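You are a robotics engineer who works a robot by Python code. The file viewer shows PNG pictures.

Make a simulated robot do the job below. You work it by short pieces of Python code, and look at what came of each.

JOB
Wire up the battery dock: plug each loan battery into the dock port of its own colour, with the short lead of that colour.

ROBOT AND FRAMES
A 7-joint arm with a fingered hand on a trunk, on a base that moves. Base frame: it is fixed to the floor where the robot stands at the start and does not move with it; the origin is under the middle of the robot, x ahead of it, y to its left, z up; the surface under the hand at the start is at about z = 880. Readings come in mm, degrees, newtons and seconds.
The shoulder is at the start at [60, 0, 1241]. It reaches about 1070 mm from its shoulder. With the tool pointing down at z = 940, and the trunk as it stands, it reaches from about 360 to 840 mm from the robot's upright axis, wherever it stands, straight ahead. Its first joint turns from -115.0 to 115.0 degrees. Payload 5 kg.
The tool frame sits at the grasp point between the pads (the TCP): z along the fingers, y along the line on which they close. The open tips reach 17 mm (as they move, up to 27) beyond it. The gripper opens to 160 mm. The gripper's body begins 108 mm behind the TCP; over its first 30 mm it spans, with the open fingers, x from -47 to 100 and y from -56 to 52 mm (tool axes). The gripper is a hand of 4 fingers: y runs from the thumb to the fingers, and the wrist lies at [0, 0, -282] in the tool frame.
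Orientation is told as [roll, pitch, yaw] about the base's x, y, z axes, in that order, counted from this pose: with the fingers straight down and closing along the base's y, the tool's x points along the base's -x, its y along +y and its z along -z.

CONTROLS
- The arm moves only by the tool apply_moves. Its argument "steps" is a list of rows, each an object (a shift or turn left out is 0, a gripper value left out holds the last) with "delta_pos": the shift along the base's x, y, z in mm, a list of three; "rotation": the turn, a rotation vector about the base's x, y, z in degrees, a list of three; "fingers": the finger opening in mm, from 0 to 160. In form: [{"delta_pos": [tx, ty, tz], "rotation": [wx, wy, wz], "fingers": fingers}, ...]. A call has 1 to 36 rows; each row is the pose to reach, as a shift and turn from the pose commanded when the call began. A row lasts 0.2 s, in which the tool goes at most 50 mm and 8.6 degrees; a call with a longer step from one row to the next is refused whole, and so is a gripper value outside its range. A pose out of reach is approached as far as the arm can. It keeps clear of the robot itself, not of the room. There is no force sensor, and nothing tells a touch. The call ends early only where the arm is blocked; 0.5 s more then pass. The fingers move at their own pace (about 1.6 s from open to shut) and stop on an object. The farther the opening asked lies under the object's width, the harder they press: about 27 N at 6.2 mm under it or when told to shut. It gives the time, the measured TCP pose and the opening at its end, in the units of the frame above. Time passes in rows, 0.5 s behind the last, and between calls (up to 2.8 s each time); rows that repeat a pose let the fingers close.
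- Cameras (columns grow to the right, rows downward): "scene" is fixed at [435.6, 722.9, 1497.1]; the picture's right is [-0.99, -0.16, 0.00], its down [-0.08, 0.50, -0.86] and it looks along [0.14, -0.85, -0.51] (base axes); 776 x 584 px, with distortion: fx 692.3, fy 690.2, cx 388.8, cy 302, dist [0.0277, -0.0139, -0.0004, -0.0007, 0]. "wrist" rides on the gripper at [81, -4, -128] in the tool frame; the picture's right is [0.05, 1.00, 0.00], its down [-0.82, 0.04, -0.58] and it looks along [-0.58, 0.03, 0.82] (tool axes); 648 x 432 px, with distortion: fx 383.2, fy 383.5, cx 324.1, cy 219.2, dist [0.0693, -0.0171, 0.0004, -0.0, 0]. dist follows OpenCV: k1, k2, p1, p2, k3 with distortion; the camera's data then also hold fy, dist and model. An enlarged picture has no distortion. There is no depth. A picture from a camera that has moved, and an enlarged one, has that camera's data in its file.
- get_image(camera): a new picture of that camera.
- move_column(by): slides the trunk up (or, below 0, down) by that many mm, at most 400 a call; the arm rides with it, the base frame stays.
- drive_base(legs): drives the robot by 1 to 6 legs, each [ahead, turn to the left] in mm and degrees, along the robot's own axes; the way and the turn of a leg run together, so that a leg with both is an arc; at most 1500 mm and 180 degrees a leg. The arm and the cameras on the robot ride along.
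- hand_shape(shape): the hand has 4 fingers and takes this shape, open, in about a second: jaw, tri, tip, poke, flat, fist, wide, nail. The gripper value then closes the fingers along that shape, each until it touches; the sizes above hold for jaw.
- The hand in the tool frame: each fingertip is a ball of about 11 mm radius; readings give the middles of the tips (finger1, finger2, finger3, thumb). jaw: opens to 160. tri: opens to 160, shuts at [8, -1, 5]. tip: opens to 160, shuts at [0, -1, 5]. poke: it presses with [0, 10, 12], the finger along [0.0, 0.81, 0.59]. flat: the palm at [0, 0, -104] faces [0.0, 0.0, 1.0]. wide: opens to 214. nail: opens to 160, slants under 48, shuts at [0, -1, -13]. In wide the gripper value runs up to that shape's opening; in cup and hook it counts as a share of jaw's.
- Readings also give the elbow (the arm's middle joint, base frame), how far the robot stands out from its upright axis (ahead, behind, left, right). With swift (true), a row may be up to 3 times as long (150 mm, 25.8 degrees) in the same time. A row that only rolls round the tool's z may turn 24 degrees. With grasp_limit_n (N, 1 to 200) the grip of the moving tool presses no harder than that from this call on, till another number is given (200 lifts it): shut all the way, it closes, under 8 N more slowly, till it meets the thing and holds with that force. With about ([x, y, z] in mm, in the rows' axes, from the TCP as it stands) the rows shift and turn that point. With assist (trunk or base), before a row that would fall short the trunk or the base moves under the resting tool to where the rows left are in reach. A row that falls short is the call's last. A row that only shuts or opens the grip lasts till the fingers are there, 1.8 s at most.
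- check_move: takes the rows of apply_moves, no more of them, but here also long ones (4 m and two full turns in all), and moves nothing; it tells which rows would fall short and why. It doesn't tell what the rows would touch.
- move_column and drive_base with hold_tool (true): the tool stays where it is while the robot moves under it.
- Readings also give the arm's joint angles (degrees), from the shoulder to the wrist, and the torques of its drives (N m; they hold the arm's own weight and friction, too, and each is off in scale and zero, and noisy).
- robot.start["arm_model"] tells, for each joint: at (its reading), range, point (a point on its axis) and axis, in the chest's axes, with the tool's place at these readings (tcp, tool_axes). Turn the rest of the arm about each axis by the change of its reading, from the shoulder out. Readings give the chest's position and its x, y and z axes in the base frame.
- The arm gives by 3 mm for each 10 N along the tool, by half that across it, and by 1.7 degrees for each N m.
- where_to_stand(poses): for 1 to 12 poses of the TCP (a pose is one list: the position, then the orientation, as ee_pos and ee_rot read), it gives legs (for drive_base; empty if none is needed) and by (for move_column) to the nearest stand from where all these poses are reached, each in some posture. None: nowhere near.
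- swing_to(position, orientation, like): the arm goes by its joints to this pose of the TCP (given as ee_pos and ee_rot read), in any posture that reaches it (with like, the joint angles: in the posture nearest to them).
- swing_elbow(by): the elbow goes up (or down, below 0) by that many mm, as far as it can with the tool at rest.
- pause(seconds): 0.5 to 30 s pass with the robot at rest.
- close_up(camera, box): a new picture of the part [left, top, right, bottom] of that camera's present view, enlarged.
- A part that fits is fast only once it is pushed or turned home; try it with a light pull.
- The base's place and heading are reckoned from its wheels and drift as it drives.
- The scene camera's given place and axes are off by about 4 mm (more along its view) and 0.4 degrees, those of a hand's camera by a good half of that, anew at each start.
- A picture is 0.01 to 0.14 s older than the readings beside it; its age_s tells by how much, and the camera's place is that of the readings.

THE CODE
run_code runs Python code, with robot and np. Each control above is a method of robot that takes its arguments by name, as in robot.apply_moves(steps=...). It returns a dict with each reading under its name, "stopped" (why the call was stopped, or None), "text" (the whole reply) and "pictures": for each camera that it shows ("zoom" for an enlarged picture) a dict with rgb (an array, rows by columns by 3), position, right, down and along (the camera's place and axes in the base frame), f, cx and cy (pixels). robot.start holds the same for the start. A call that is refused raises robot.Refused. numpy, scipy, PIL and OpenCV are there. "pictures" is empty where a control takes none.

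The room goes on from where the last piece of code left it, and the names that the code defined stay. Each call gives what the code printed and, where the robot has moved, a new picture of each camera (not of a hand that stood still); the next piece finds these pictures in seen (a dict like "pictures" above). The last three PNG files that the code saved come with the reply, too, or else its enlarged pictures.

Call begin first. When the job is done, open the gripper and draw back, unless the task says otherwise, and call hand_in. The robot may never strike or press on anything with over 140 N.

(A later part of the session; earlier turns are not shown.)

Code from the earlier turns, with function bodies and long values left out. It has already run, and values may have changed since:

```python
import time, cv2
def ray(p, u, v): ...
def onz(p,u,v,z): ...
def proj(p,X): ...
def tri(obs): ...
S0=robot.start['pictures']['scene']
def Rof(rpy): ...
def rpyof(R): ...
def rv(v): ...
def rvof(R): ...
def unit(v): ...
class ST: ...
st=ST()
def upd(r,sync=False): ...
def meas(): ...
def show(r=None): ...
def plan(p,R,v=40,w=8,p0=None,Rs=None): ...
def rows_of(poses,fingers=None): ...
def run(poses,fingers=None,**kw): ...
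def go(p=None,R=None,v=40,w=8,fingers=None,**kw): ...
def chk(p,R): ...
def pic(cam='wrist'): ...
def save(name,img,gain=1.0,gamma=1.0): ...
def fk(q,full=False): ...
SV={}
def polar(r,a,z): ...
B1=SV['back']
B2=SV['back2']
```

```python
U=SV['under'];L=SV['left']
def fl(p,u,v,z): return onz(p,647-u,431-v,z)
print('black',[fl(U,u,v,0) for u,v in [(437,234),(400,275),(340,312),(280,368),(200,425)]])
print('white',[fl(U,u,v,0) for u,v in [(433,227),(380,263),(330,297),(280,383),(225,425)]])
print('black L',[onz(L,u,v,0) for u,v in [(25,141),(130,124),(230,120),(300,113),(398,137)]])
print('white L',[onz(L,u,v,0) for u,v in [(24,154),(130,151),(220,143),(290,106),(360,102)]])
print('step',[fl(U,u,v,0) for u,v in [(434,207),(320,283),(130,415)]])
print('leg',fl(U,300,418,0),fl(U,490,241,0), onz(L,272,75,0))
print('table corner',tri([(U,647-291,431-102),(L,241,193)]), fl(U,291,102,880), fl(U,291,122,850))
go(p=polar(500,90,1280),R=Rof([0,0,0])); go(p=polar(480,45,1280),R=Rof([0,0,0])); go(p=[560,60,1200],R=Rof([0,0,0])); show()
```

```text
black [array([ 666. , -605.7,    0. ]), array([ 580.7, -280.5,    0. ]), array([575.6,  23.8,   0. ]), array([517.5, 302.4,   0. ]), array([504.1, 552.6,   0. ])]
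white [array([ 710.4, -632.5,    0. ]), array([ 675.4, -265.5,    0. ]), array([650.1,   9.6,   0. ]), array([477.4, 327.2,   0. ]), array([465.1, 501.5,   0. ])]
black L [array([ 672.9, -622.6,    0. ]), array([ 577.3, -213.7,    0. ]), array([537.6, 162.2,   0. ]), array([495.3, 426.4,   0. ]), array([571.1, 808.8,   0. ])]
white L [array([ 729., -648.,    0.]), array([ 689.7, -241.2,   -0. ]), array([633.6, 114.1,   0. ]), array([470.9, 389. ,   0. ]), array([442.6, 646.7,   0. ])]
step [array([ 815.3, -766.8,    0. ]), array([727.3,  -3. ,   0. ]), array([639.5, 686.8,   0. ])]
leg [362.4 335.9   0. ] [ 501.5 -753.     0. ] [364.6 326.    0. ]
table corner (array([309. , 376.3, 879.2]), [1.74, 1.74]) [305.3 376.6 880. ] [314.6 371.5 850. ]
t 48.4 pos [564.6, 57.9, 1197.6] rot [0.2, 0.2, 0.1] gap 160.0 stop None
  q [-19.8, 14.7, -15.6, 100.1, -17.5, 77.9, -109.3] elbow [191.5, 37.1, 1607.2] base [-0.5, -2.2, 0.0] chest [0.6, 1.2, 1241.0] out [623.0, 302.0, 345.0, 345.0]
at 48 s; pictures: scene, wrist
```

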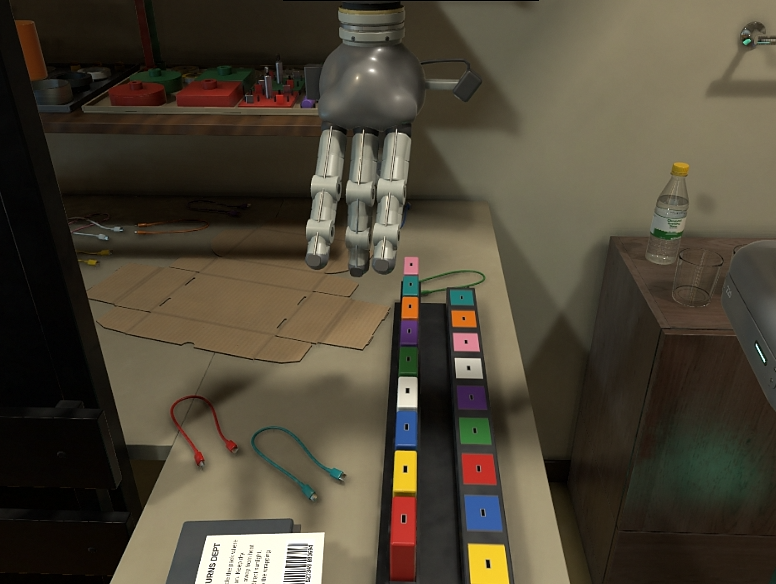

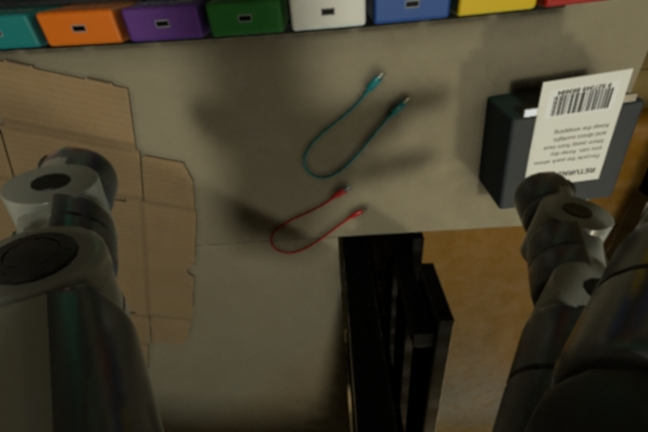

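```python
def grip(f,n=1,**kw):
    r=robot.apply_moves(steps=[{'delta_pos':[0,0,0],'fingers':float(f)}]*n,**kw); return upd(r)
def zoomat(cam,X,half,p=None):
    p=p or (S0 if cam=='scene' else pic(cam))
    u,v=proj(p,X); H,W=p['rgb'].shape[:2]; hv=half*H/W
    u=min(max(u,half),W-half); v=min(max(v,hv),H-hv)
    return robot.close_up(camera=cam,box=[int(round(u-half)),int(round(v-hv)),int(round(u+half)),int(round(v+hv))])['pictures']['zoom']
go(p=[520,150,1150],R=Rof([0,0,-80]))
ims=[]
for f in [60,48,36,26,16,8,0]:
    r=grip(f,3); print(f,r['finger_gap'],r['fingertips'])
    if f==16: z=zoomat('scene',st.p+[0,0,70],170); save('a.png',z['rgb'],gamma=0.8); z=zoomat('scene',st.p+[0,0,10],50); save('b.png',z['rgb'],gamma=0.7); z=zoomat('wrist',st.p+[0,0,10],120); save('c.png',z['rgb'],gamma=0.7)
```

```text
60 59.1 [[29.9, 122.3, -12.3], [-0.7, 35.5, -2.9], [-29.9, 123.9, -13.1], [-0.8, -39.2, -3.5]]
48 48.5 [[29.9, 124.9, -15.3], [-0.3, 34.1, -12.2], [-29.8, 124.7, -14.7], [-0.2, -37.3, -12.3]]
36 35.7 [[29.4, 123.8, -14.2], [0.0, 28.0, -12.6], [-29.5, 123.9, -13.6], [0.3, -31.5, -13.8]]
26 24.8 [[30.3, 124.6, -14.9], [0.3, 22.7, -11.1], [-30.1, 124.2, -15.0], [-0.1, -26.0, -13.9]]
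16 15.6 [[30.3, 124.6, -14.9], [0.3, 17.7, -12.0], [-30.1, 124.2, -15.0], [-0.3, -20.6, -14.4]]
8 8.0 [[30.0, 125.2, -15.6], [-0.2, 13.8, -11.8], [-30.2, 124.7, -15.5], [-0.3, -15.8, -13.5]]
0 0.2 [[30.2, 112.3, -4.9], [0.1, 7.0, -13.6], [-29.4, 113.4, -5.4], [0.0, -9.6, -14.9]]
at 61 s; pictures: scene, wrist, a.png, b.png, c.png
```

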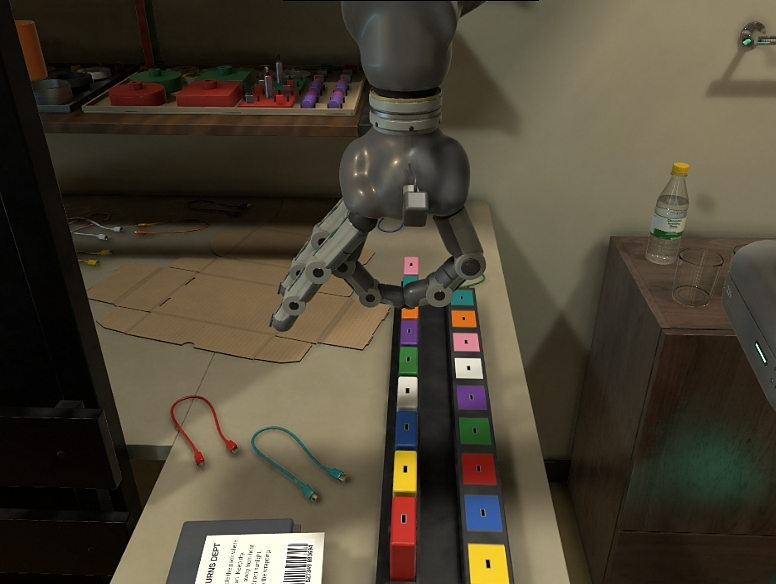

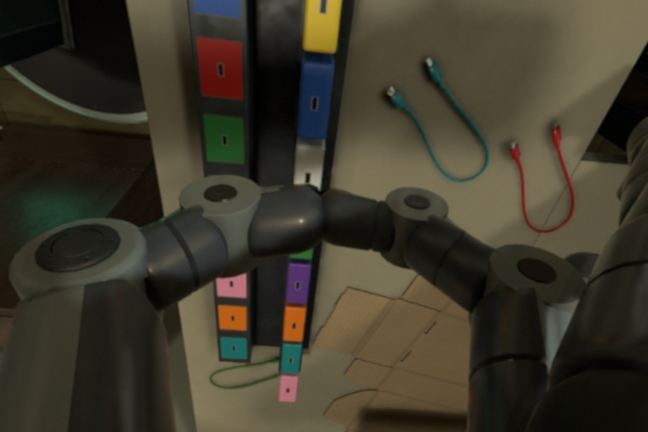

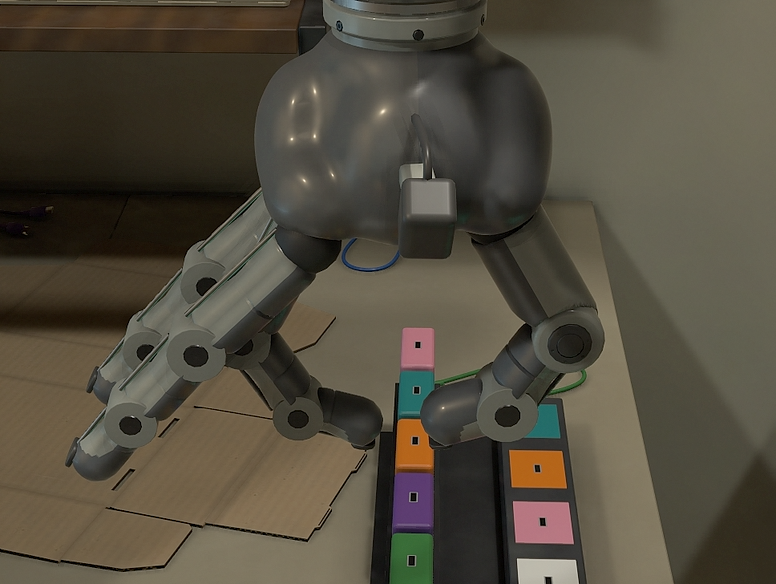

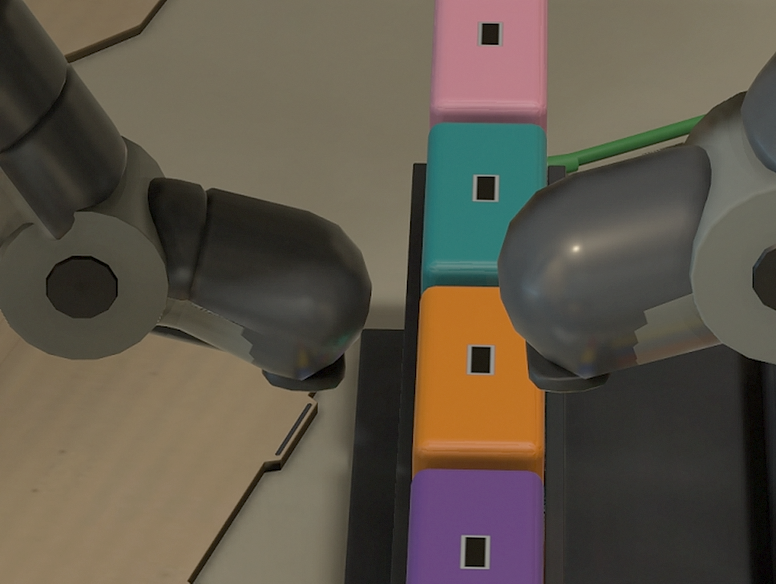

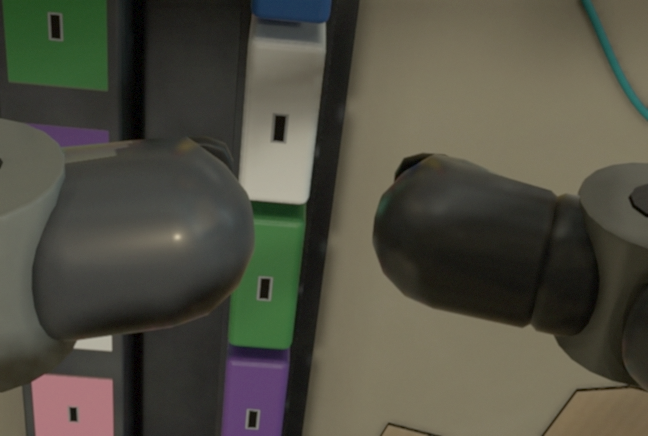

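```python
for sh in ['tip','tri','jaw']:
    upd(robot.hand_shape(shape=sh))
    for f in [60,36,26,16,8,0]:
        r=grip(f,3); print(sh,f,r['finger_gap'],r['fingertips'])
        if f==16:
            z=zoomat('scene',st.p+[0,0,50],130); save(f'{sh}.png',z['rgb'],gamma=0.8)
```

```text
tip 60 60.7 [[30.3, 121.8, -11.7], [0.0, 40.3, 5.7], [-30.2, 124.9, -14.9], [0.4, -43.0, 4.0]]
tip 36 36.6 [[29.6, 116.4, -7.6], [0.0, 27.9, 6.7], [-29.9, 124.1, -15.3], [0.2, -30.4, 4.4]]
tip 26 25.4 [[30.3, 122.2, -13.0], [0.1, 23.5, 5.9], [-29.9, 125.6, -15.2], [0.0, -24.7, 3.7]]
tip 16 14.8 [[30.3, 121.4, -12.4], [0.1, 18.0, 7.7], [-30.2, 123.0, -13.0], [-0.8, -19.8, 3.6]]
tip 8 8.9 [[30.2, 123.4, -14.7], [0.2, 14.0, 5.3], [-30.2, 122.4, -14.1], [0.1, -15.8, 3.6]]
tip 0 0.2 [[30.0, 112.7, -5.3], [0.7, 7.1, 4.7], [-30.2, 111.8, -4.1], [0.4, -9.0, 2.9]]
tri 60 60.2 [[30.4, 39.6, 5.9], [0.3, 39.6, 6.1], [-29.1, 125.0, -14.6], [-0.2, -42.9, 3.0]]
tri 36 35.7 [[30.1, 28.4, 7.5], [0.5, 29.3, 5.9], [-29.1, 125.0, -14.6], [-0.4, -30.2, 4.3]]
tri 26 26.8 [[30.1, 22.7, 6.6], [0.3, 22.9, 6.5], [-29.1, 125.0, -14.6], [0.3, -24.7, 3.2]]
tri 16 14.7 [[30.3, 18.3, 7.8], [0.5, 17.6, 7.8], [-30.6, 124.5, -15.5], [0.3, -19.7, 3.9]]
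tri 8 6.9 [[29.8, 14.2, 6.9], [0.0, 15.6, 7.2], [-30.2, 125.6, -15.6], [-0.1, -15.6, 3.5]]
tri 0 0.0 [[29.9, -11.3, -2.9], [1.2, 9.3, 7.5], [-30.7, 109.9, -4.5], [-0.1, -5.8, 2.1]]
jaw 60 60.3 [[29.6, 40.8, 6.6], [0.0, 40.6, 5.9], [-29.7, 39.7, 6.3], [0.3, -42.4, 3.9]]
jaw 36 35.9 [[29.7, 28.3, 6.3], [0.3, 27.2, 7.6], [-30.4, 27.9, 6.1], [0.5, -30.1, 3.8]]
jaw 26 24.6 [[30.3, 23.2, 7.1], [0.1, 23.8, 6.1], [-30.0, 22.5, 6.8], [0.5, -23.8, 4.1]]
jaw 16 16.2 [[30.3, 18.2, 5.7], [0.2, 18.8, 6.6], [-30.8, 18.0, 5.0], [-0.3, -19.9, 4.0]]
jaw 8 7.7 [[29.4, 15.0, 5.6], [-0.1, 14.9, 5.6], [-29.9, 15.5, 6.6], [-0.1, -15.3, 4.2]]
jaw 0 0.0 [[29.5, -4.8, 0.2], [-0.3, 12.2, 6.7], [-30.5, -6.7, -0.1], [-0.8, -4.1, 1.5]]
at 94 s; pictures: scene, wrist, tip.png, tri.png, jaw.png
```

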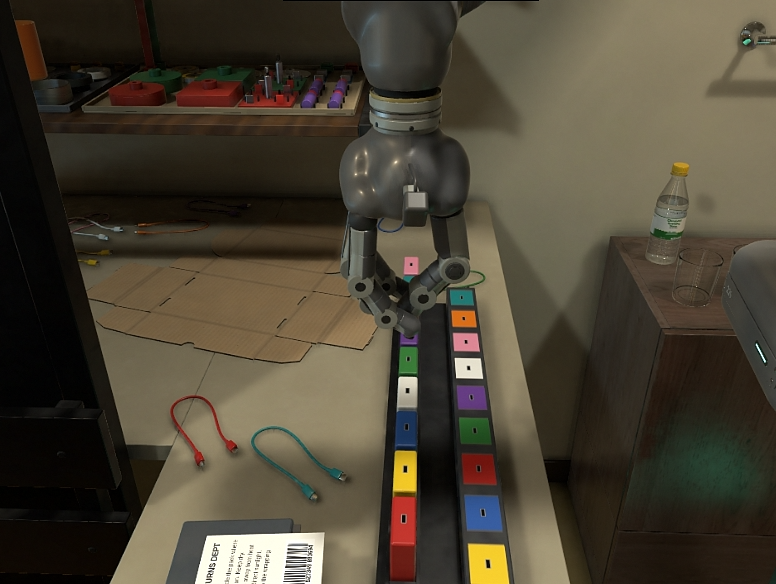

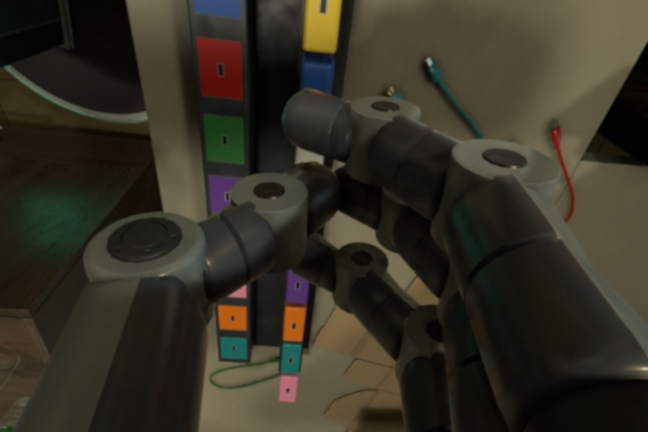

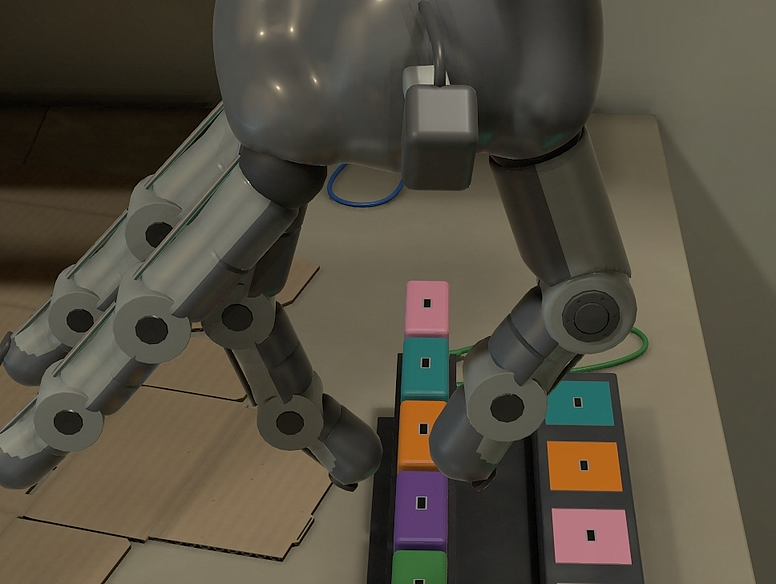

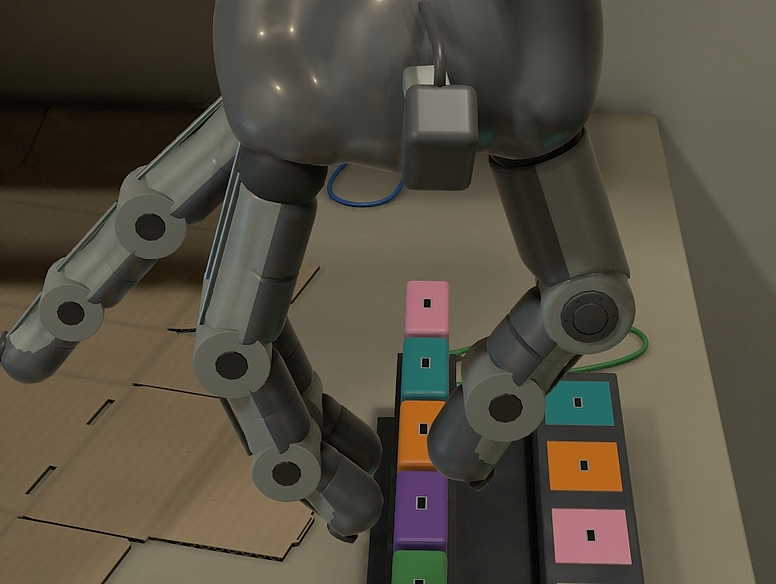

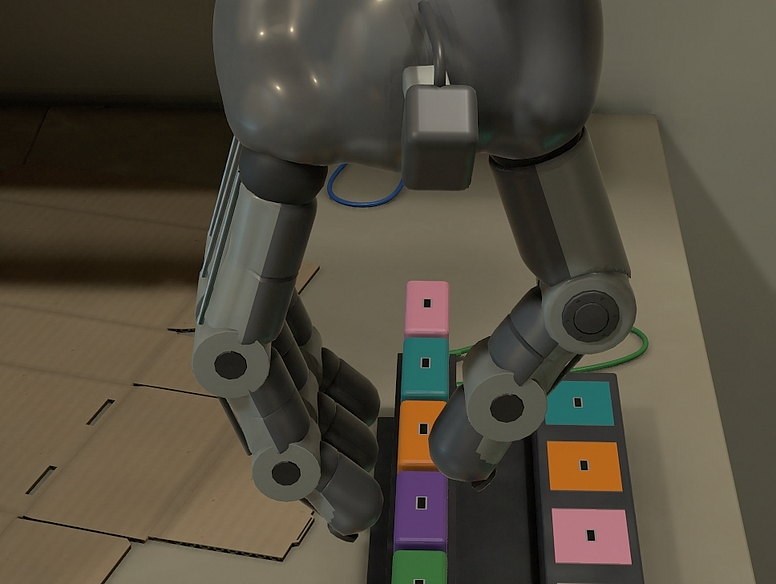

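```python
upd(robot.hand_shape(shape='tip')); grip(80,3)
go(p=[600,130,1100],R=Rof([0,0,0]))
go(p=[660,125,1010]); show()
P1=pic(); Z1=zoomat('wrist',[622,135,884],70,P1); save('a.png',Z1['rgb'],gamma=0.7)
go(p=[660,125,1100]); go(p=[640,120,1100],R=Rof([0,0,-90])); go(p=[640,110,1010]); show()
P2=pic(); Z2=zoomat('wrist',[622,135,884],70,P2); save('b.png',Z2['rgb'],gamma=0.7)
z=zoomat('scene',[622,135,884],64); save('c.png',z['rgb'],gamma=0.7); Z3=z
```

```text
t 102.5 pos [664.3, 123.0, 1010.8] rot [-0.3, 0.3, 0.0] gap 80.3 stop None
  q [-16.5, 41.6, -7.0, 87.1, -10.7, 60.8, -98.7] elbow [335.3, 78.5, 1503.0] base [-0.5, -2.2, 0.0] chest [-0.3, -1.0, 1241.2] out [722.0, 302.0, 345.0, 345.0]
t 107.4 pos [639.2, 107.9, 1008.6] rot [-0.2, -0.1, -89.9] gap 80.3 stop None
  q [-29.2, 40.9, -25.8, 93.2, 5.3, 59.7, -20.8] elbow [313.5, 124.7, 1513.2] base [-0.5, -2.2, 0.0] chest [0.9, 0.5, 1241.4] out [780.0, 302.0, 345.0, 345.0]
at 107 s; pictures: scene, wrist, a.png, b.png, c.png
```

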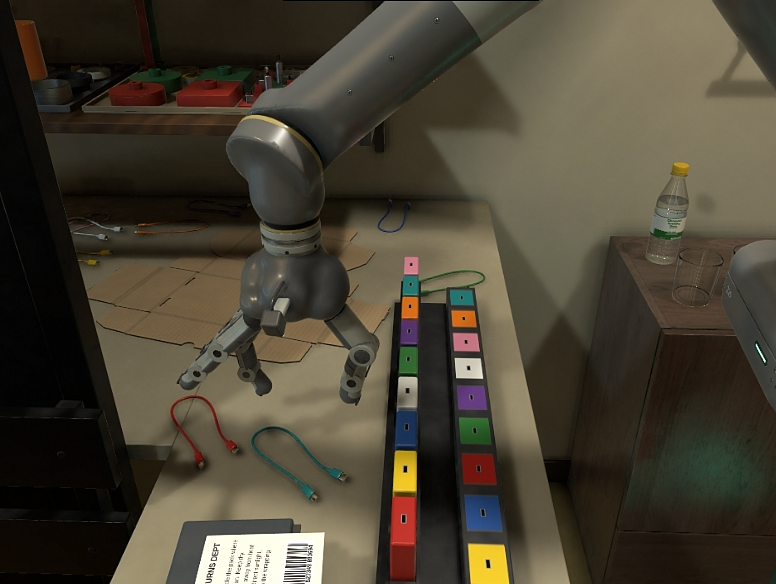

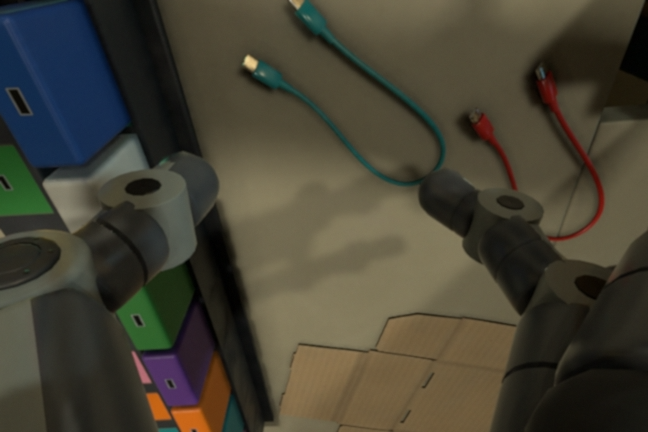

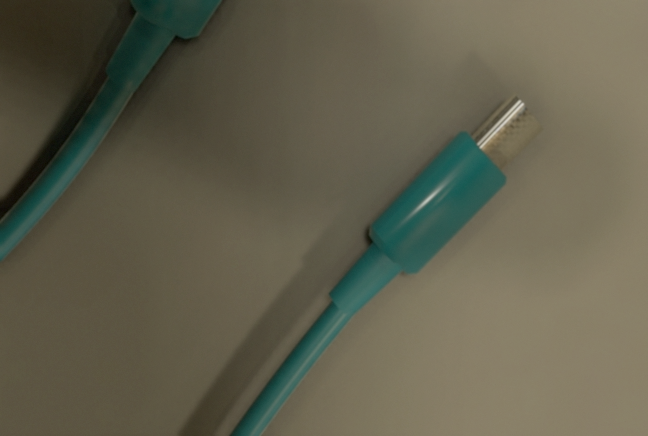

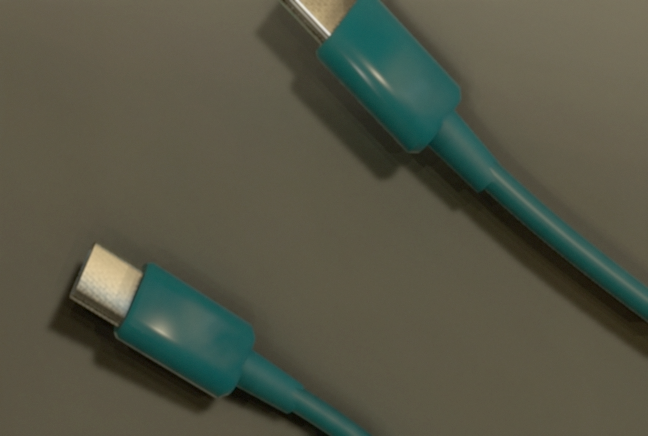

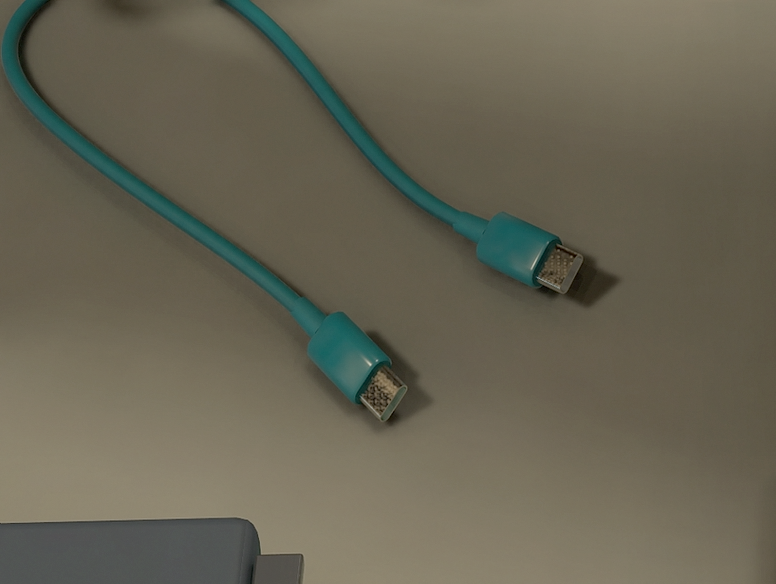

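```python
go(p=[640,110,1100]); go(p=[560,60,1100],R=Rof([0,0,7])); go(p=[500,60,1050]); show()
P=pic()
z=zoomat('wrist',[523.7,59.4,978.5],54,P); save('a.png',z['rgb'],gamma=0.8); print({k:v for k,v in z.items() if k!='rgb'})
z=zoomat('wrist',[439,51,919],54,P); save('b.png',z['rgb'],gamma=0.8)
print({k:v for k,v in P.items() if k!='rgb'})
print(st.last['text'])
```

```text
t 112.2 pos [502.5, 57.2, 1048.6] rot [0.1, -0.2, 7.4] gap 80.3 stop None
  q [-15.5, 17.6, -8.9, 121.0, -8.5, 48.3, -106.0] elbow [212.2, 37.0, 1597.0] base [-0.5, -2.2, 0.0] chest [1.0, 0.4, 1241.1] out [557.0, 302.0, 345.0, 345.0]
{'position': array([ 419.8,   43. , 1176.2]), 'right': array([-0.2,  1. ,  0. ]), 'down': array([0.8, 0.1, 0.6]), 'along': array([ 0.6,  0.1, -0.8]), 'f': 2303.0, 'cx': 348.3, 'cy': 518.6, 'age_s': 0.032}
{'position': array([ 419.8,   43. , 1176.2]), 'right': array([-0.2,  1. ,  0. ]), 'down': array([0.8, 0.1, 0.6]), 'along': array([ 0.6,  0.1, -0.8]), 'f': 383.2, 'cx': 324.1, 'cy': 219.2, 'fy': 383.5, 'dist': array([ 0.1, -0. ,  0. , -0. ,  0. ]), 'model': 'radial', 'age_s': 0.032}
clock: 112.2
ee_pos: [502.5, 57.2, 1048.6]
ee_rot: [0.1, -0.2, 7.4]
finger_gap: 80.3
shape: tip
fingertips: [[30.1, 125.0, -14.3], [0.4, 49.6, 5.7], [-30.7, 122.9, -12.6], [0.1, -53.3, 4.1]]
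joint angles: [-15.5, 17.6, -8.9, 121.0, -8.5, 48.3, -106.0]
joint torques: [0.78, -17.63, -0.59, -9.22, 0.21, 0.18, -0.01]
elbow: [212.2, 37.0, 1597.0]
joints allow a turn about the tool's z of: [360.0, -100.0]
trunk travel left (down, up): [-850.0, 140.0]
robot x, y, heading: [-0.5, -2.2, 0.0]
stands out: [557.0, 302.0, 345.0, 345.0]
chest position: [1.0, 0.4, 1241.1]
chest axes: [[1.0, 0.0, 0.0001], [0.0, 1.0, -0.0001], [-0.0001, 0.0001, 1.0]]
at 112 s; pictures: scene, wrist, a.png, b.png
```

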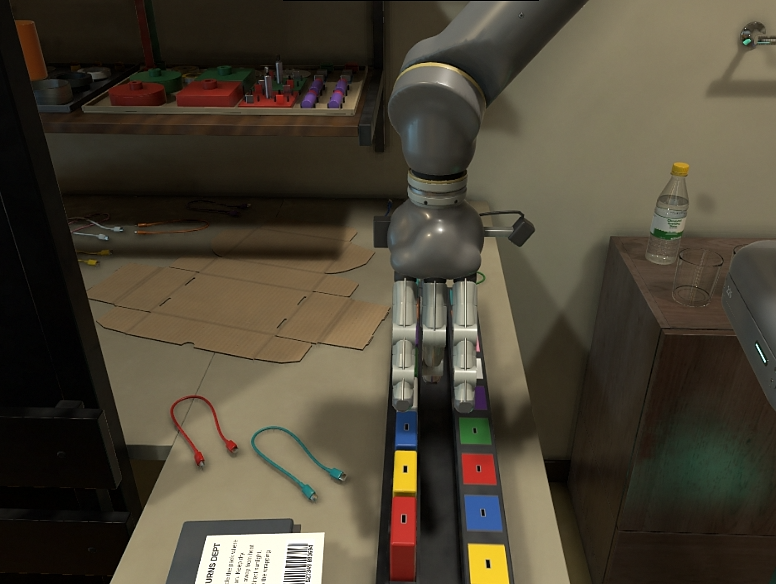

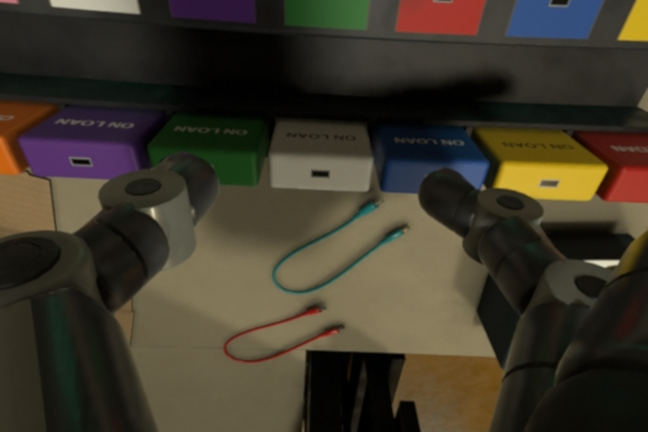

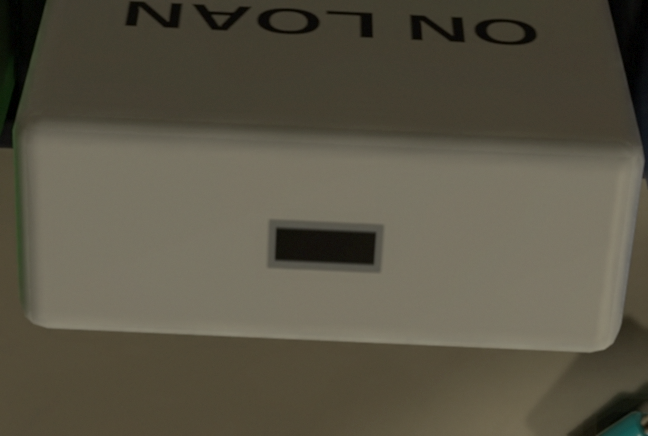

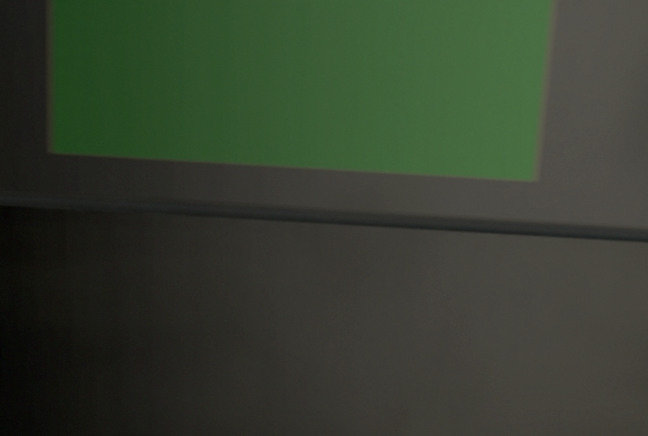

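```python
from scipy import ndimage as ndi, optimize as opt
import pickle
def projN(p,X):
    X=np.atleast_2d(np.array(X,float))-np.array(p['position'])
    M=np.array([p['right'],p['down'],p['along']]).T
    c=np.linalg.solve(M,X.T).T; x=c[:,0]/c[:,2]; y=c[:,1]/c[:,2]
    d=p.get('dist',None)
    if d is not None:
        k1,k2,p1,p2,k3=d; r2=x*x+y*y; s=1+k1*r2+k2*r2**2+k3*r2**3
        x,y=x*s+2*p1*x*y+p2*(r2+2*x*x), y*s+p1*(r2+2*y*y)+2*p2*x*y
    return np.stack([p['cx']+p['f']*x, p['cy']+(p.get('fy',p['f']) or p['f'])*y],1)
def rectify(p,C,e1,e2,h1,h2,res):
    a=np.arange(-h1,h1+res/2,res); b=np.arange(-h2,h2+res/2,res)
    A,B=np.meshgrid(a,b); X=C+A[...,None]*e1+B[...,None]*e2
    uv=projN(p,X.reshape(-1,3)).reshape(A.shape+(2,)).astype(np.float32)
    return cv2.remap(p['rgb'],uv[...,0],uv[...,1],cv2.INTER_LINEAR,borderMode=cv2.BORDER_REPLICATE),uv
PORTS=['teal','orange','pink','white','purple','green','red','blue','yellow']
BATS=['pink','teal','orange','purple','green','white','blue','yellow','red']
U_=unit([431.4-480.2,116.7+278.9,0]); V_=np.array([U_[1],-U_[0],0]); Z_=np.array([0,0,1.])
SK={}
for i,c in enumerate(PORTS): SK['P'+c]=np.array([480.2,-278.9,919])+U_*66.4*i
for i,c in enumerate(BATS): SK['B'+c]=np.array([563.5,-267.4,979])+U_*65.9*i
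def find_socket(p,C,search=8,res=0.1,ret=False):
    im,uv=rectify(p,C,U_,V_,search+7,search+4,res)
    f=ndi.gaussian_filter(np.sqrt(im.astype(float)+2),(1.2,1.2,0))
    gx=np.linalg.norm(np.gradient(f,axis=1),axis=2); gy=np.linalg.norm(np.gradient(f,axis=0),axis=2)
    def ker(axis):
        K=np.zeros((71,131)); 
        for a,b in [(4.8,1.9),(5.6,2.7)]:
            ia=int(round(a/res)); ib=int(round(b/res))
            if axis==1: K[35-15:35+16,[65-ia,65+ia]]=1/31
            else: K[[35-ib,35+ib],65-42:65+43]=1/85
        return K.astype(np.float32)
    sx=cv2.filter2D(gx.astype(np.float32),-1,ker(1)); sy=cv2.filter2D(gy.astype(np.float32),-1,ker(0))
    s=np.sqrt(np.maximum(sx*sy,0)); s[:40]=0; s[-40:]=0; s[:,:70]=0; s[:,-70:]=0
    j,i=np.unravel_index(np.argmax(s),s.shape)
    def sub(a,b,c): return 0.5*(a-c)/(a-2*b+c) if a-2*b+c<0 else 0
    ii=i+sub(*s[j,i-1:i+2]); jj=j+sub(*s[j-1:j+2,i])
    X=C+U_*(ii*res-search-7)+V_*(jj*res-search-4)
    if ret:
        im=im.copy(); cv2.rectangle(im,(int(ii-48),int(jj-19)),(int(ii+48),int(jj+19)),(255,0,255),1)
        return proj(p,X),float(s[j,i]),X,im
    return proj(p,X),float(s[j,i]),X
ims=[]
for k in ['Bwhite','Byellow','Bpurple']:
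    z=zoomat('wrist',SK[k],54,P); uv,s,X,im=find_socket(z,SK[k],ret=True); print(k,uv,s,X-SK[k]); ims.append(im)
for k in ['Pyellow','Pblue','Bred']:
    z=zoomat('scene',SK[k],64); uv,s,X,im=find_socket(z,SK[k],ret=True); print(k,uv,s,X-SK[k]); ims.append(im)
save('a.png',np.vstack([np.hstack(ims[:3]),np.hstack(ims[3:])]),gamma=0.7)
```

```text
Bwhite [324.8 245.9] 4.298495292663574 [3.2 0.6 0. ]
Byellow [333.3 246.1] 3.5505337715148926 [2.7 1.9 0. ]
Bpurple [313.8 253.3] 5.89577579498291 [ 3.7 -1.   0. ]
Pyellow [405.4 460.3] 6.677634239196777 [-2.6  1.7  0. ]
Pblue [405.2 301. ] 6.967475891113281 [-2.9  1.7  0. ]
Bred [398.4 314. ] 7.663029670715332 [-2.3  4.2  0. ]
at 112 s; pictures: a.png
```

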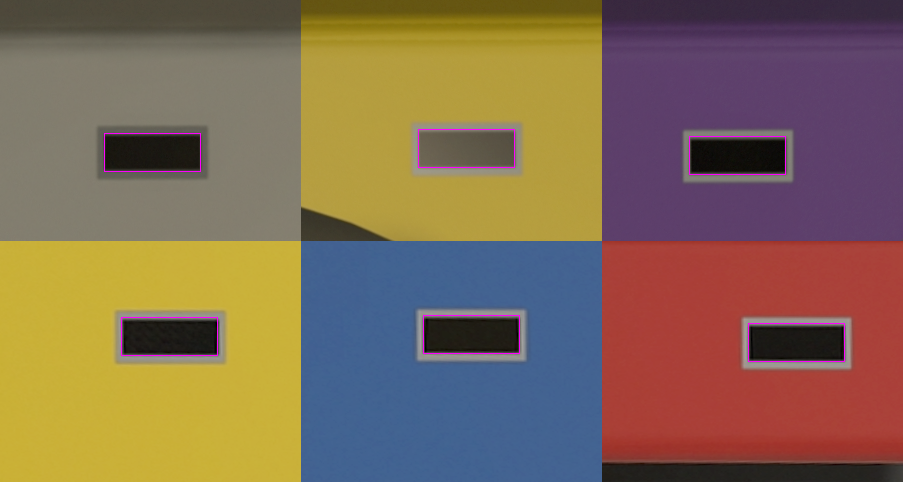

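```python
t0=time.time()
def strip(p): return {k:v for k,v in p.items() if k!='rgb'}
def sightings(cam,keys=None,search=8):
    P=pic(cam); H,W=P['rgb'].shape[:2]; out=[]
    for k in (keys or SK):
        X=SK[k]
        if np.dot(X-P['position'],P['along'])<50: continue
        u,v=proj(P,X)
        if not(12<u<W-12 and 12<v<H-12): continue
        if cam=='wrist' and v>140 and (u<150 or u>500): continue
        z=zoomat(cam,X,W/12,P); uv,s,Xs=find_socket(z,X,search)
        if s>2.5: out.append((k,strip(z),uv,s))
    return dict(cam=cam,P=strip(P),ee=meas(),cmd=(st.p.copy(),st.R.copy()),obs=out,q=st.last['joint angles'])
CAL=[]
grip(160,3); go(p=[450,0,1150],R=Rof([0,0,7]))
CAL.append(sightings('wrist')); print(len(CAL[-1]['obs']),time.time()-t0)
for p,rpy in [([470,-100,1060],[0,10,7]),([500,60,1060],[0,25,7]),([480,0,1080],[20,15,7]),([500,-60,1080],[-20,15,7])]:
    go(p=p,R=Rof(rpy)); CAL.append(sightings('wrist')); print(len(CAL[-1]['obs']),time.time()-t0); show()
```

```text
13 9.866915702819824
9 16.402929067611694
t 116.3 pos [470.7, -102.4, 1057.1] rot [0.1, 10.1, 7.1] gap 159.6 stop None
  q [-4.0, 20.8, -18.2, 116.3, -13.3, 62.5, -130.1] elbow [232.8, -0.4, 1587.2] base [-0.5, -2.2, 0.0] chest [1.0, 0.3, 1241.6] out [587.0, 302.0, 345.0, 345.0]
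10 23.901817798614502
t 117.8 pos [499.3, 58.7, 1058.8] rot [-0.3, 25.1, 7.0] gap 159.6 stop None
  q [-15.9, 33.2, -10.7, 98.8, -20.5, 87.6, -119.7] elbow [297.2, 58.4, 1545.7] base [-0.5, -2.2, 0.0] chest [1.2, 0.2, 1241.6] out [681.0, 302.0, 345.0, 345.0]
9 31.74066662788391
t 119.5 pos [478.9, -4.7, 1078.5] rot [19.9, 15.1, 7.4] gap 159.6 stop None
  q [0.9, 24.8, -11.2, 109.3, -3.1, 81.0, -140.8] elbow [258.9, -9.7, 1576.6] base [-0.5, -2.2, 0.0] chest [1.3, 0.0, 1241.5] out [630.0, 302.0, 345.0, 345.0]
10 39.518595695495605
t 121.7 pos [500.8, -60.7, 1075.0] rot [-19.8, 14.9, 7.2] gap 159.6 stop None
  q [-20.2, 24.4, -18.2, 111.2, -35.1, 70.0, -106.8] elbow [245.0, 53.2, 1577.8] base [-0.5, -2.2, 0.0] chest [1.2, 0.5, 1241.5] out [616.0, 302.0, 345.0, 345.0]
at 122 s; pictures: scene, wrist, 177_zoom.png, 178_zoom.png, 179_zoom.png
```

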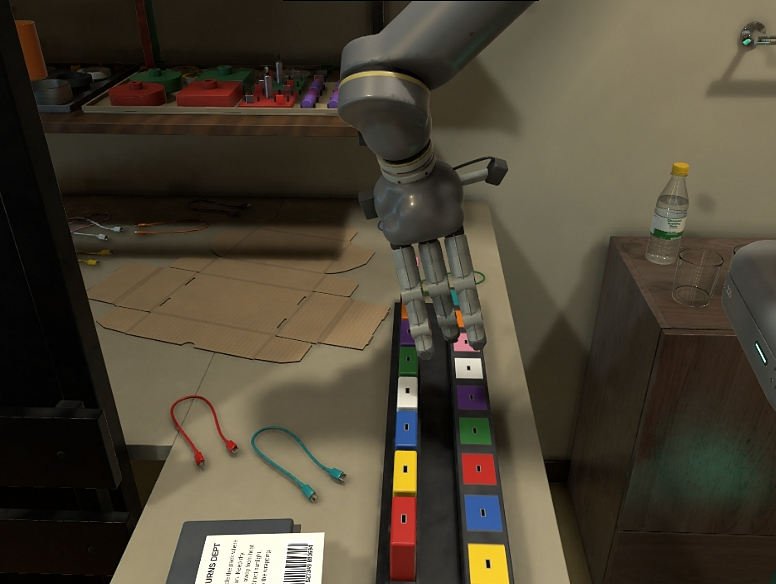

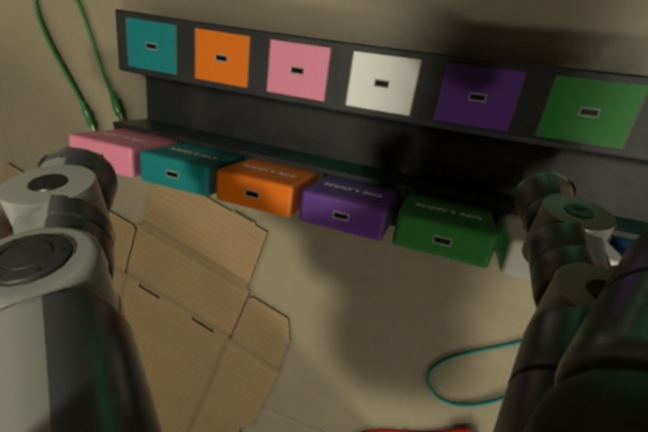

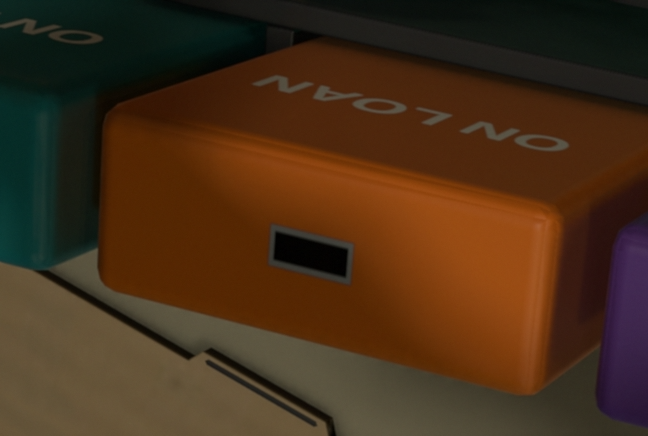

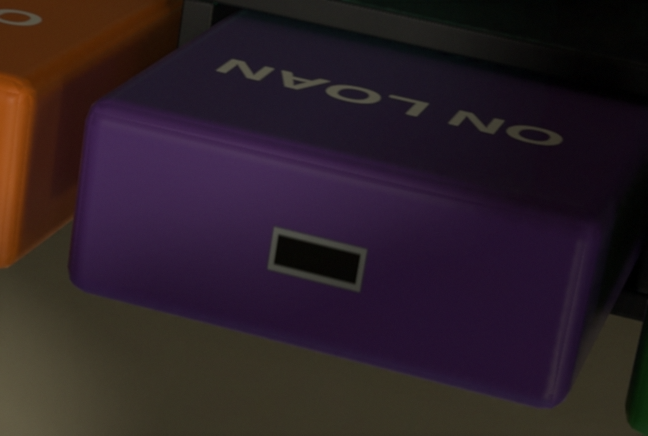

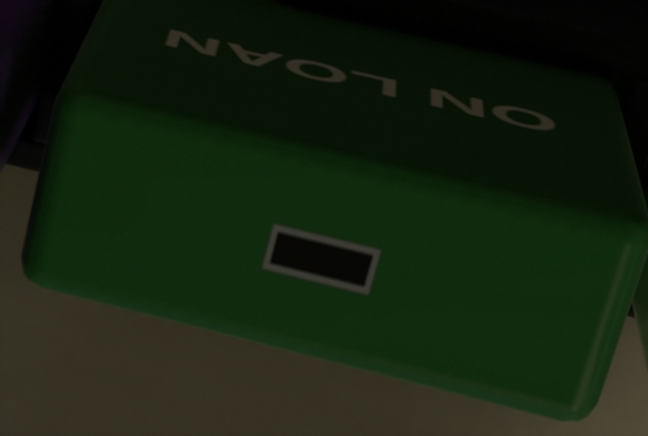

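```python
def nopic(): save('n.png',np.zeros((8,8,3)))
for p,rpy in [([490,0,1080],[0,0,-45]),([490,-50,1070],[0,0,-83]),([490,-150,1070],[0,20,-83]),([520,-50,1070],[0,0,-130]),([540,-50,1070],[0,0,-173]),([500,50,1070],[20,15,-173]),([490,80,1080],[0,0,-83]),([480,80,1080],[0,0,7]),([490,0,1080],[0,0,55])]:
    go(p=p,R=Rof(rpy)); CAL.append(sightings('wrist')); print(len(CAL[-1]['obs']),st.last['ee_pos'],st.last['ee_rot'],st.last['joint angles'])
go(p=[480,-150,1280],R=Rof([0,0,7]))
CAL.append(sightings('scene')); print(len(CAL[-1]['obs']))
pickle.dump(CAL,open('cal.pkl','wb')); nopic()
```

```text
9 [490.8, -1.5, 1077.9] [-0.2, 0.0, -44.9] [-18.8, 13.6, -21.0, 122.1, -7.4, 53.1, -65.4]
10 [489.5, -52.4, 1068.4] [-0.1, -0.1, -83.2] [-20.6, 16.1, -30.4, 122.0, -2.5, 52.1, -37.4]
Traceback (most recent call last):
  File "code18", line 4, in <module>
    go(p=p,R=Rof(rpy)); CAL.append(sightings('wrist')); print(len(CAL[-1]['obs']),st.last['ee_pos'],st.last['ee_rot'],st.last['joint angles'])
                                   ~~~~~~~~~^^^^^^^^^
  File "code17", line 12, in sightings
    z=zoomat(cam,X,W/12,P); uv,s,Xs=find_socket(z,X,search)
                                    ~~~~~~~~~~~^^^^^^^^^^^^
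  File "code16", line 39, in find_socket
    ii=i+sub(*s[j,i-1:i+2]); jj=j+sub(*s[j-1:j+2,i])
         ~~~^^^^^^^^^^^^^^^
TypeError: find_socket.<locals>.sub() missing 3 required positional arguments: 'a', 'b', and 'c'
at 126 s; pictures: scene, wrist, 212_zoom.png, 213_zoom.png, 214_zoom.png
```

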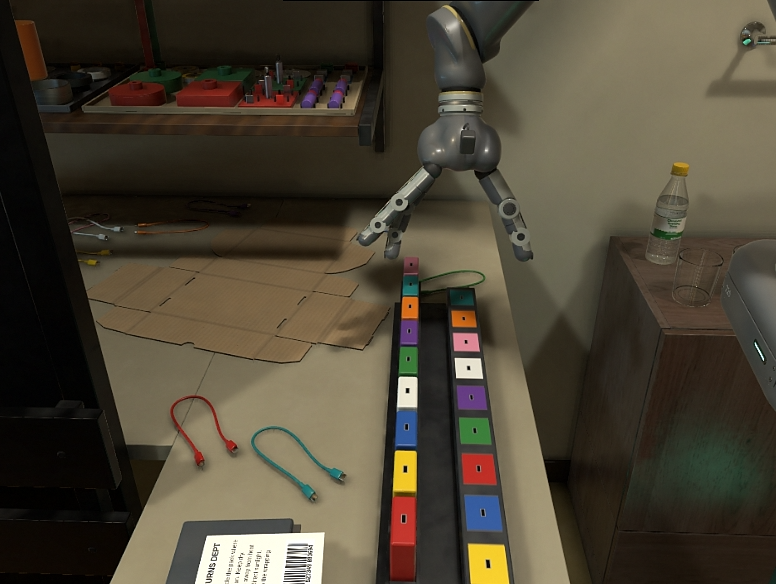

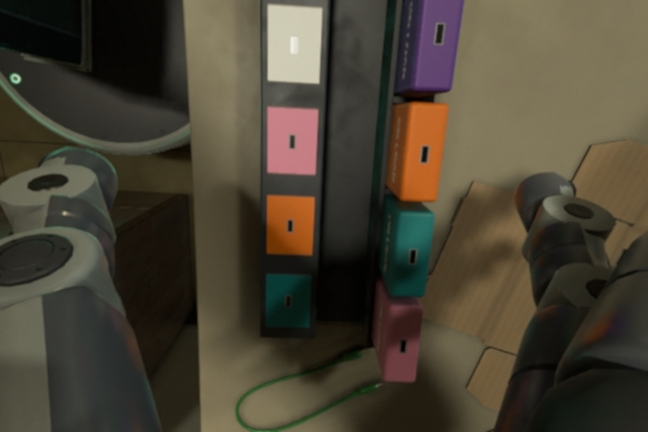

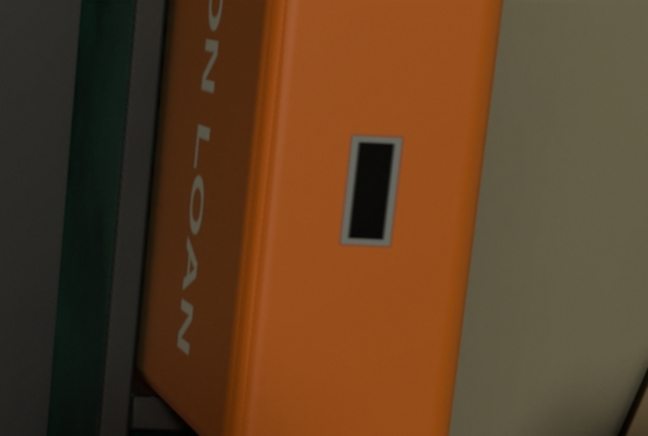

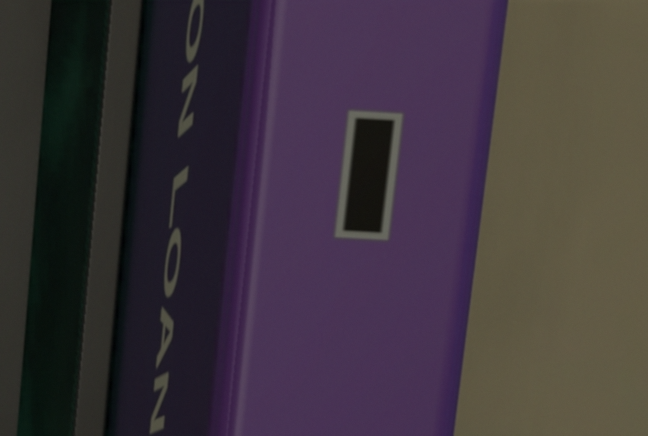

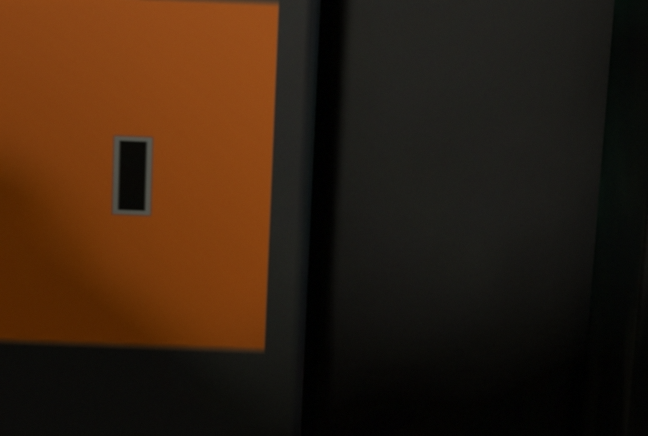

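```python
KEYS=list(SK)
def camM(p): 
    M=np.array([p['right'],p['down'],p['along']]).T; u,_,vt=np.linalg.svd(M); return u@vt
def adj(p,c):   # c: 3 shift mm + 3 rot deg in camera axes
    M=camM(p); q=dict(p); q['position']=np.array(p['position'])+M@c[:3]; M2=M@rv(c[3:6])
    q['right'],q['down'],q['along']=M2.T; return q
def adjw(p,c,piv):  # world-frame correction about pivot
    Rr=rv(c[3:6]); q=dict(p); q['position']=piv+Rr@(np.array(p['position'])-piv)+c[:3]
    for k in ('right','down','along'): q[k]=Rr@np.array(p[k])
    return q
def resid(x,sp=0.7,sr=0.15,det=False):
    cw=x[:6]; cs=x[6:12]; X=x[12:12+54].reshape(18,3); pv=x[66:].reshape(-1,6); res=[]; info=[]
    for i,v in enumerate(CAL):
        for k,z,uv,s in v['obs']:
            q=adj(z,cw if v['cam']=='wrist' else cs)
            if v['cam']=='wrist': q=adjw(q,pv[i],v['ee'][0])
            e=(projN(q,X[KEYS.index(k)])[0]-uv); res+=list(e/0.7); info.append((i,k,e))
    if det: return info
    res+=list((pv/np.array([sp]*3+[sr]*3)).ravel())
    res+=list(cw/np.array([3,3,3,.4,.4,.4]))+list(cs/np.array([5,5,8,.6,.6,.6]))
    return np.array(res)
x0=np.concatenate([np.zeros(12),np.array([SK[k] for k in KEYS]).ravel(),np.zeros(6*len(CAL))])
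t0=time.time()
sol=opt.least_squares(resid,x0,loss='soft_l1',max_nfev=40); x=sol.x
np.set_printoptions(precision=2,suppress=True,linewidth=160)
print(time.time()-t0,'wrist',x[:6],'scene',x[6:12])
info=resid(x,det=True); E=np.array([np.linalg.norm(e) for _,_,e in info]); print('median px',np.median(E),[(i,k,e) for i,k,e in info if np.linalg.norm(e)>3])
print(x[12:66].reshape(18,3))
for i,v in enumerate(CAL): print(i,x[66+6*i:72+6*i],' meas-cmd',v['ee'][0]-v['cmd'][0],rvof(v['ee'][1]@v['cmd'][1].T))
```

```text
27.88462734222412 wrist [1.5  0.77 1.58 0.02 0.05 0.03] scene [-0.  0.  0. -0.  0. -0.]
median px 0.10002817589799073 []
[[ 484.38 -274.97  921.02]
 [ 476.19 -209.63  921.12]
 [ 468.03 -144.41  921.09]
 [ 459.84  -79.17  921.02]
 [ 451.67  -13.97  921.01]
 [ 443.48   51.19  921.05]
 [ 435.3   116.39  921.09]
 [ 427.13  181.57  920.99]
 [ 418.94  246.81  920.82]
 [ 567.5  -264.57  980.71]
 [ 559.24 -199.13  980.84]
 [ 551.08 -133.97  980.72]
 [ 542.89  -68.72  980.71]
 [ 534.68   -3.52  980.69]
 [ 526.48   61.7   980.67]
 [ 518.29  126.9   980.6 ]
 [ 500.08  212.53  985.88]
 [ 495.42  252.59 1046.37]]
0 [ 0.24 -0.23  0.66  0.03 -0.02  0.07]  meas-cmd [ 1.7 -4.9 -1.3] [ 0.22 -0.17  0.3 ]
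1 [-0.09  0.2  -0.73  0.   -0.01  0.04]  meas-cmd [ 0.7 -2.4 -2.9] [0.09 0.11 0.08]
2 [ 0.39  0.24  0.89 -0.07  0.09  0.  ]  meas-cmd [-0.7 -1.3 -1.2] [-0.28  0.07  0.13]
3 [-0.2   0.2  -0.72 -0.05  0.   -0.  ]  meas-cmd [-1.1 -4.7 -1.5] [-0.11  0.09  0.43]
4 [-0.5   0.   -0.07  0.03  0.   -0.02]  meas-cmd [ 0.8 -0.7 -5. ] [ 0.2  -0.08  0.15]
5 [-0.21 -0.89 -0.41 -0.01 -0.04 -0.1 ]  meas-cmd [ 0.8 -1.5 -2.1] [-0.14  0.14  0.1 ]
6 [ 0.35  0.15  0.5  -0.02 -0.02  0.03]  meas-cmd [-0.5 -2.4 -1.6] [-0.11  0.09 -0.2 ]
at 126 s; pictures: none, as the robot has not moved
```

```python
_fs=find_socket
def find_socket(p,C,search=8,res=0.1,ret=False):
    try: return _fs(p,C,search,res,ret)
    except TypeError: return (None,0,C,None) if ret else (None,0,C)
X=x[12:66].reshape(18,3); U_=unit(X[7]-X[0]); U_[2]=0; U_=unit(U_); V_=np.array([U_[1],-U_[0],0]); du=np.linalg.norm(X[7]-X[0])/7; print(U_,du,np.degrees(np.arctan2(V_[1],V_[0])))
for i,c in enumerate(PORTS): SK['P'+c]=X[1]+U_*du*(i-1)
for i,c in enumerate(BATS): SK['B'+c]=X[12]+U_*du*(i-3)
for v in CAL: v['obs']=[o for o in v['obs'] if o[0] not in ('Bred','Byellow')]
CAL.append(sightings('wrist'))
for p,rpy in [([520,-50,1070],[0,0,-130]),([540,-50,1070],[0,0,-173]),([500,130,1070],[20,15,-173]),([490,140,1080],[0,0,-83]),([450,180,1080],[0,0,7]),([490,60,1080],[0,0,55])]:
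    go(p=p,R=Rof(rpy)); CAL.append(sightings('wrist')); print(len(CAL[-1]['obs']),st.last['ee_pos'],st.last['ee_rot'],st.last['joint angles'])
go(p=[480,-150,1280],R=Rof([0,0,7]))
CAL.append(sightings('scene',search=10)); print(len(CAL[-1]['obs']))
pickle.dump(CAL,open('cal.pkl','wb')); nopic()
```

```text
[-0.12  0.99  0.  ] 65.73011069951178 7.148429309904188
10 [520.1, -51.3, 1068.6] [0.0, -0.1, -130.0] [-30.3, 22.8, -42.5, 117.0, 5.8, 55.7, 1.0]
10 [540.7, -49.8, 1068.2] [-0.2, -0.4, -173.1] [-36.8, 29.5, -52.2, 112.9, 13.1, 61.1, 35.9]
11 [497.2, 127.2, 1069.0] [20.1, 14.9, -173.0] [-81.2, 25.2, -57.2, 125.8, -15.5, 39.0, 108.1]
14 [489.7, 139.3, 1077.2] [0.2, 0.0, -82.9] [-38.1, 16.4, -22.8, 118.5, -5.7, 54.2, -11.3]
8 [452.3, 178.6, 1078.6] [-0.2, -0.1, 7.2] [-29.3, 12.8, -5.0, 122.2, -12.6, 52.4, -87.4]
8 [491.8, 59.2, 1077.5] [-0.1, 0.1, 55.4] [-10.1, 13.5, -2.4, 121.1, -13.3, 52.9, -152.1]
18
at 140 s; pictures: scene, wrist, n.png
```

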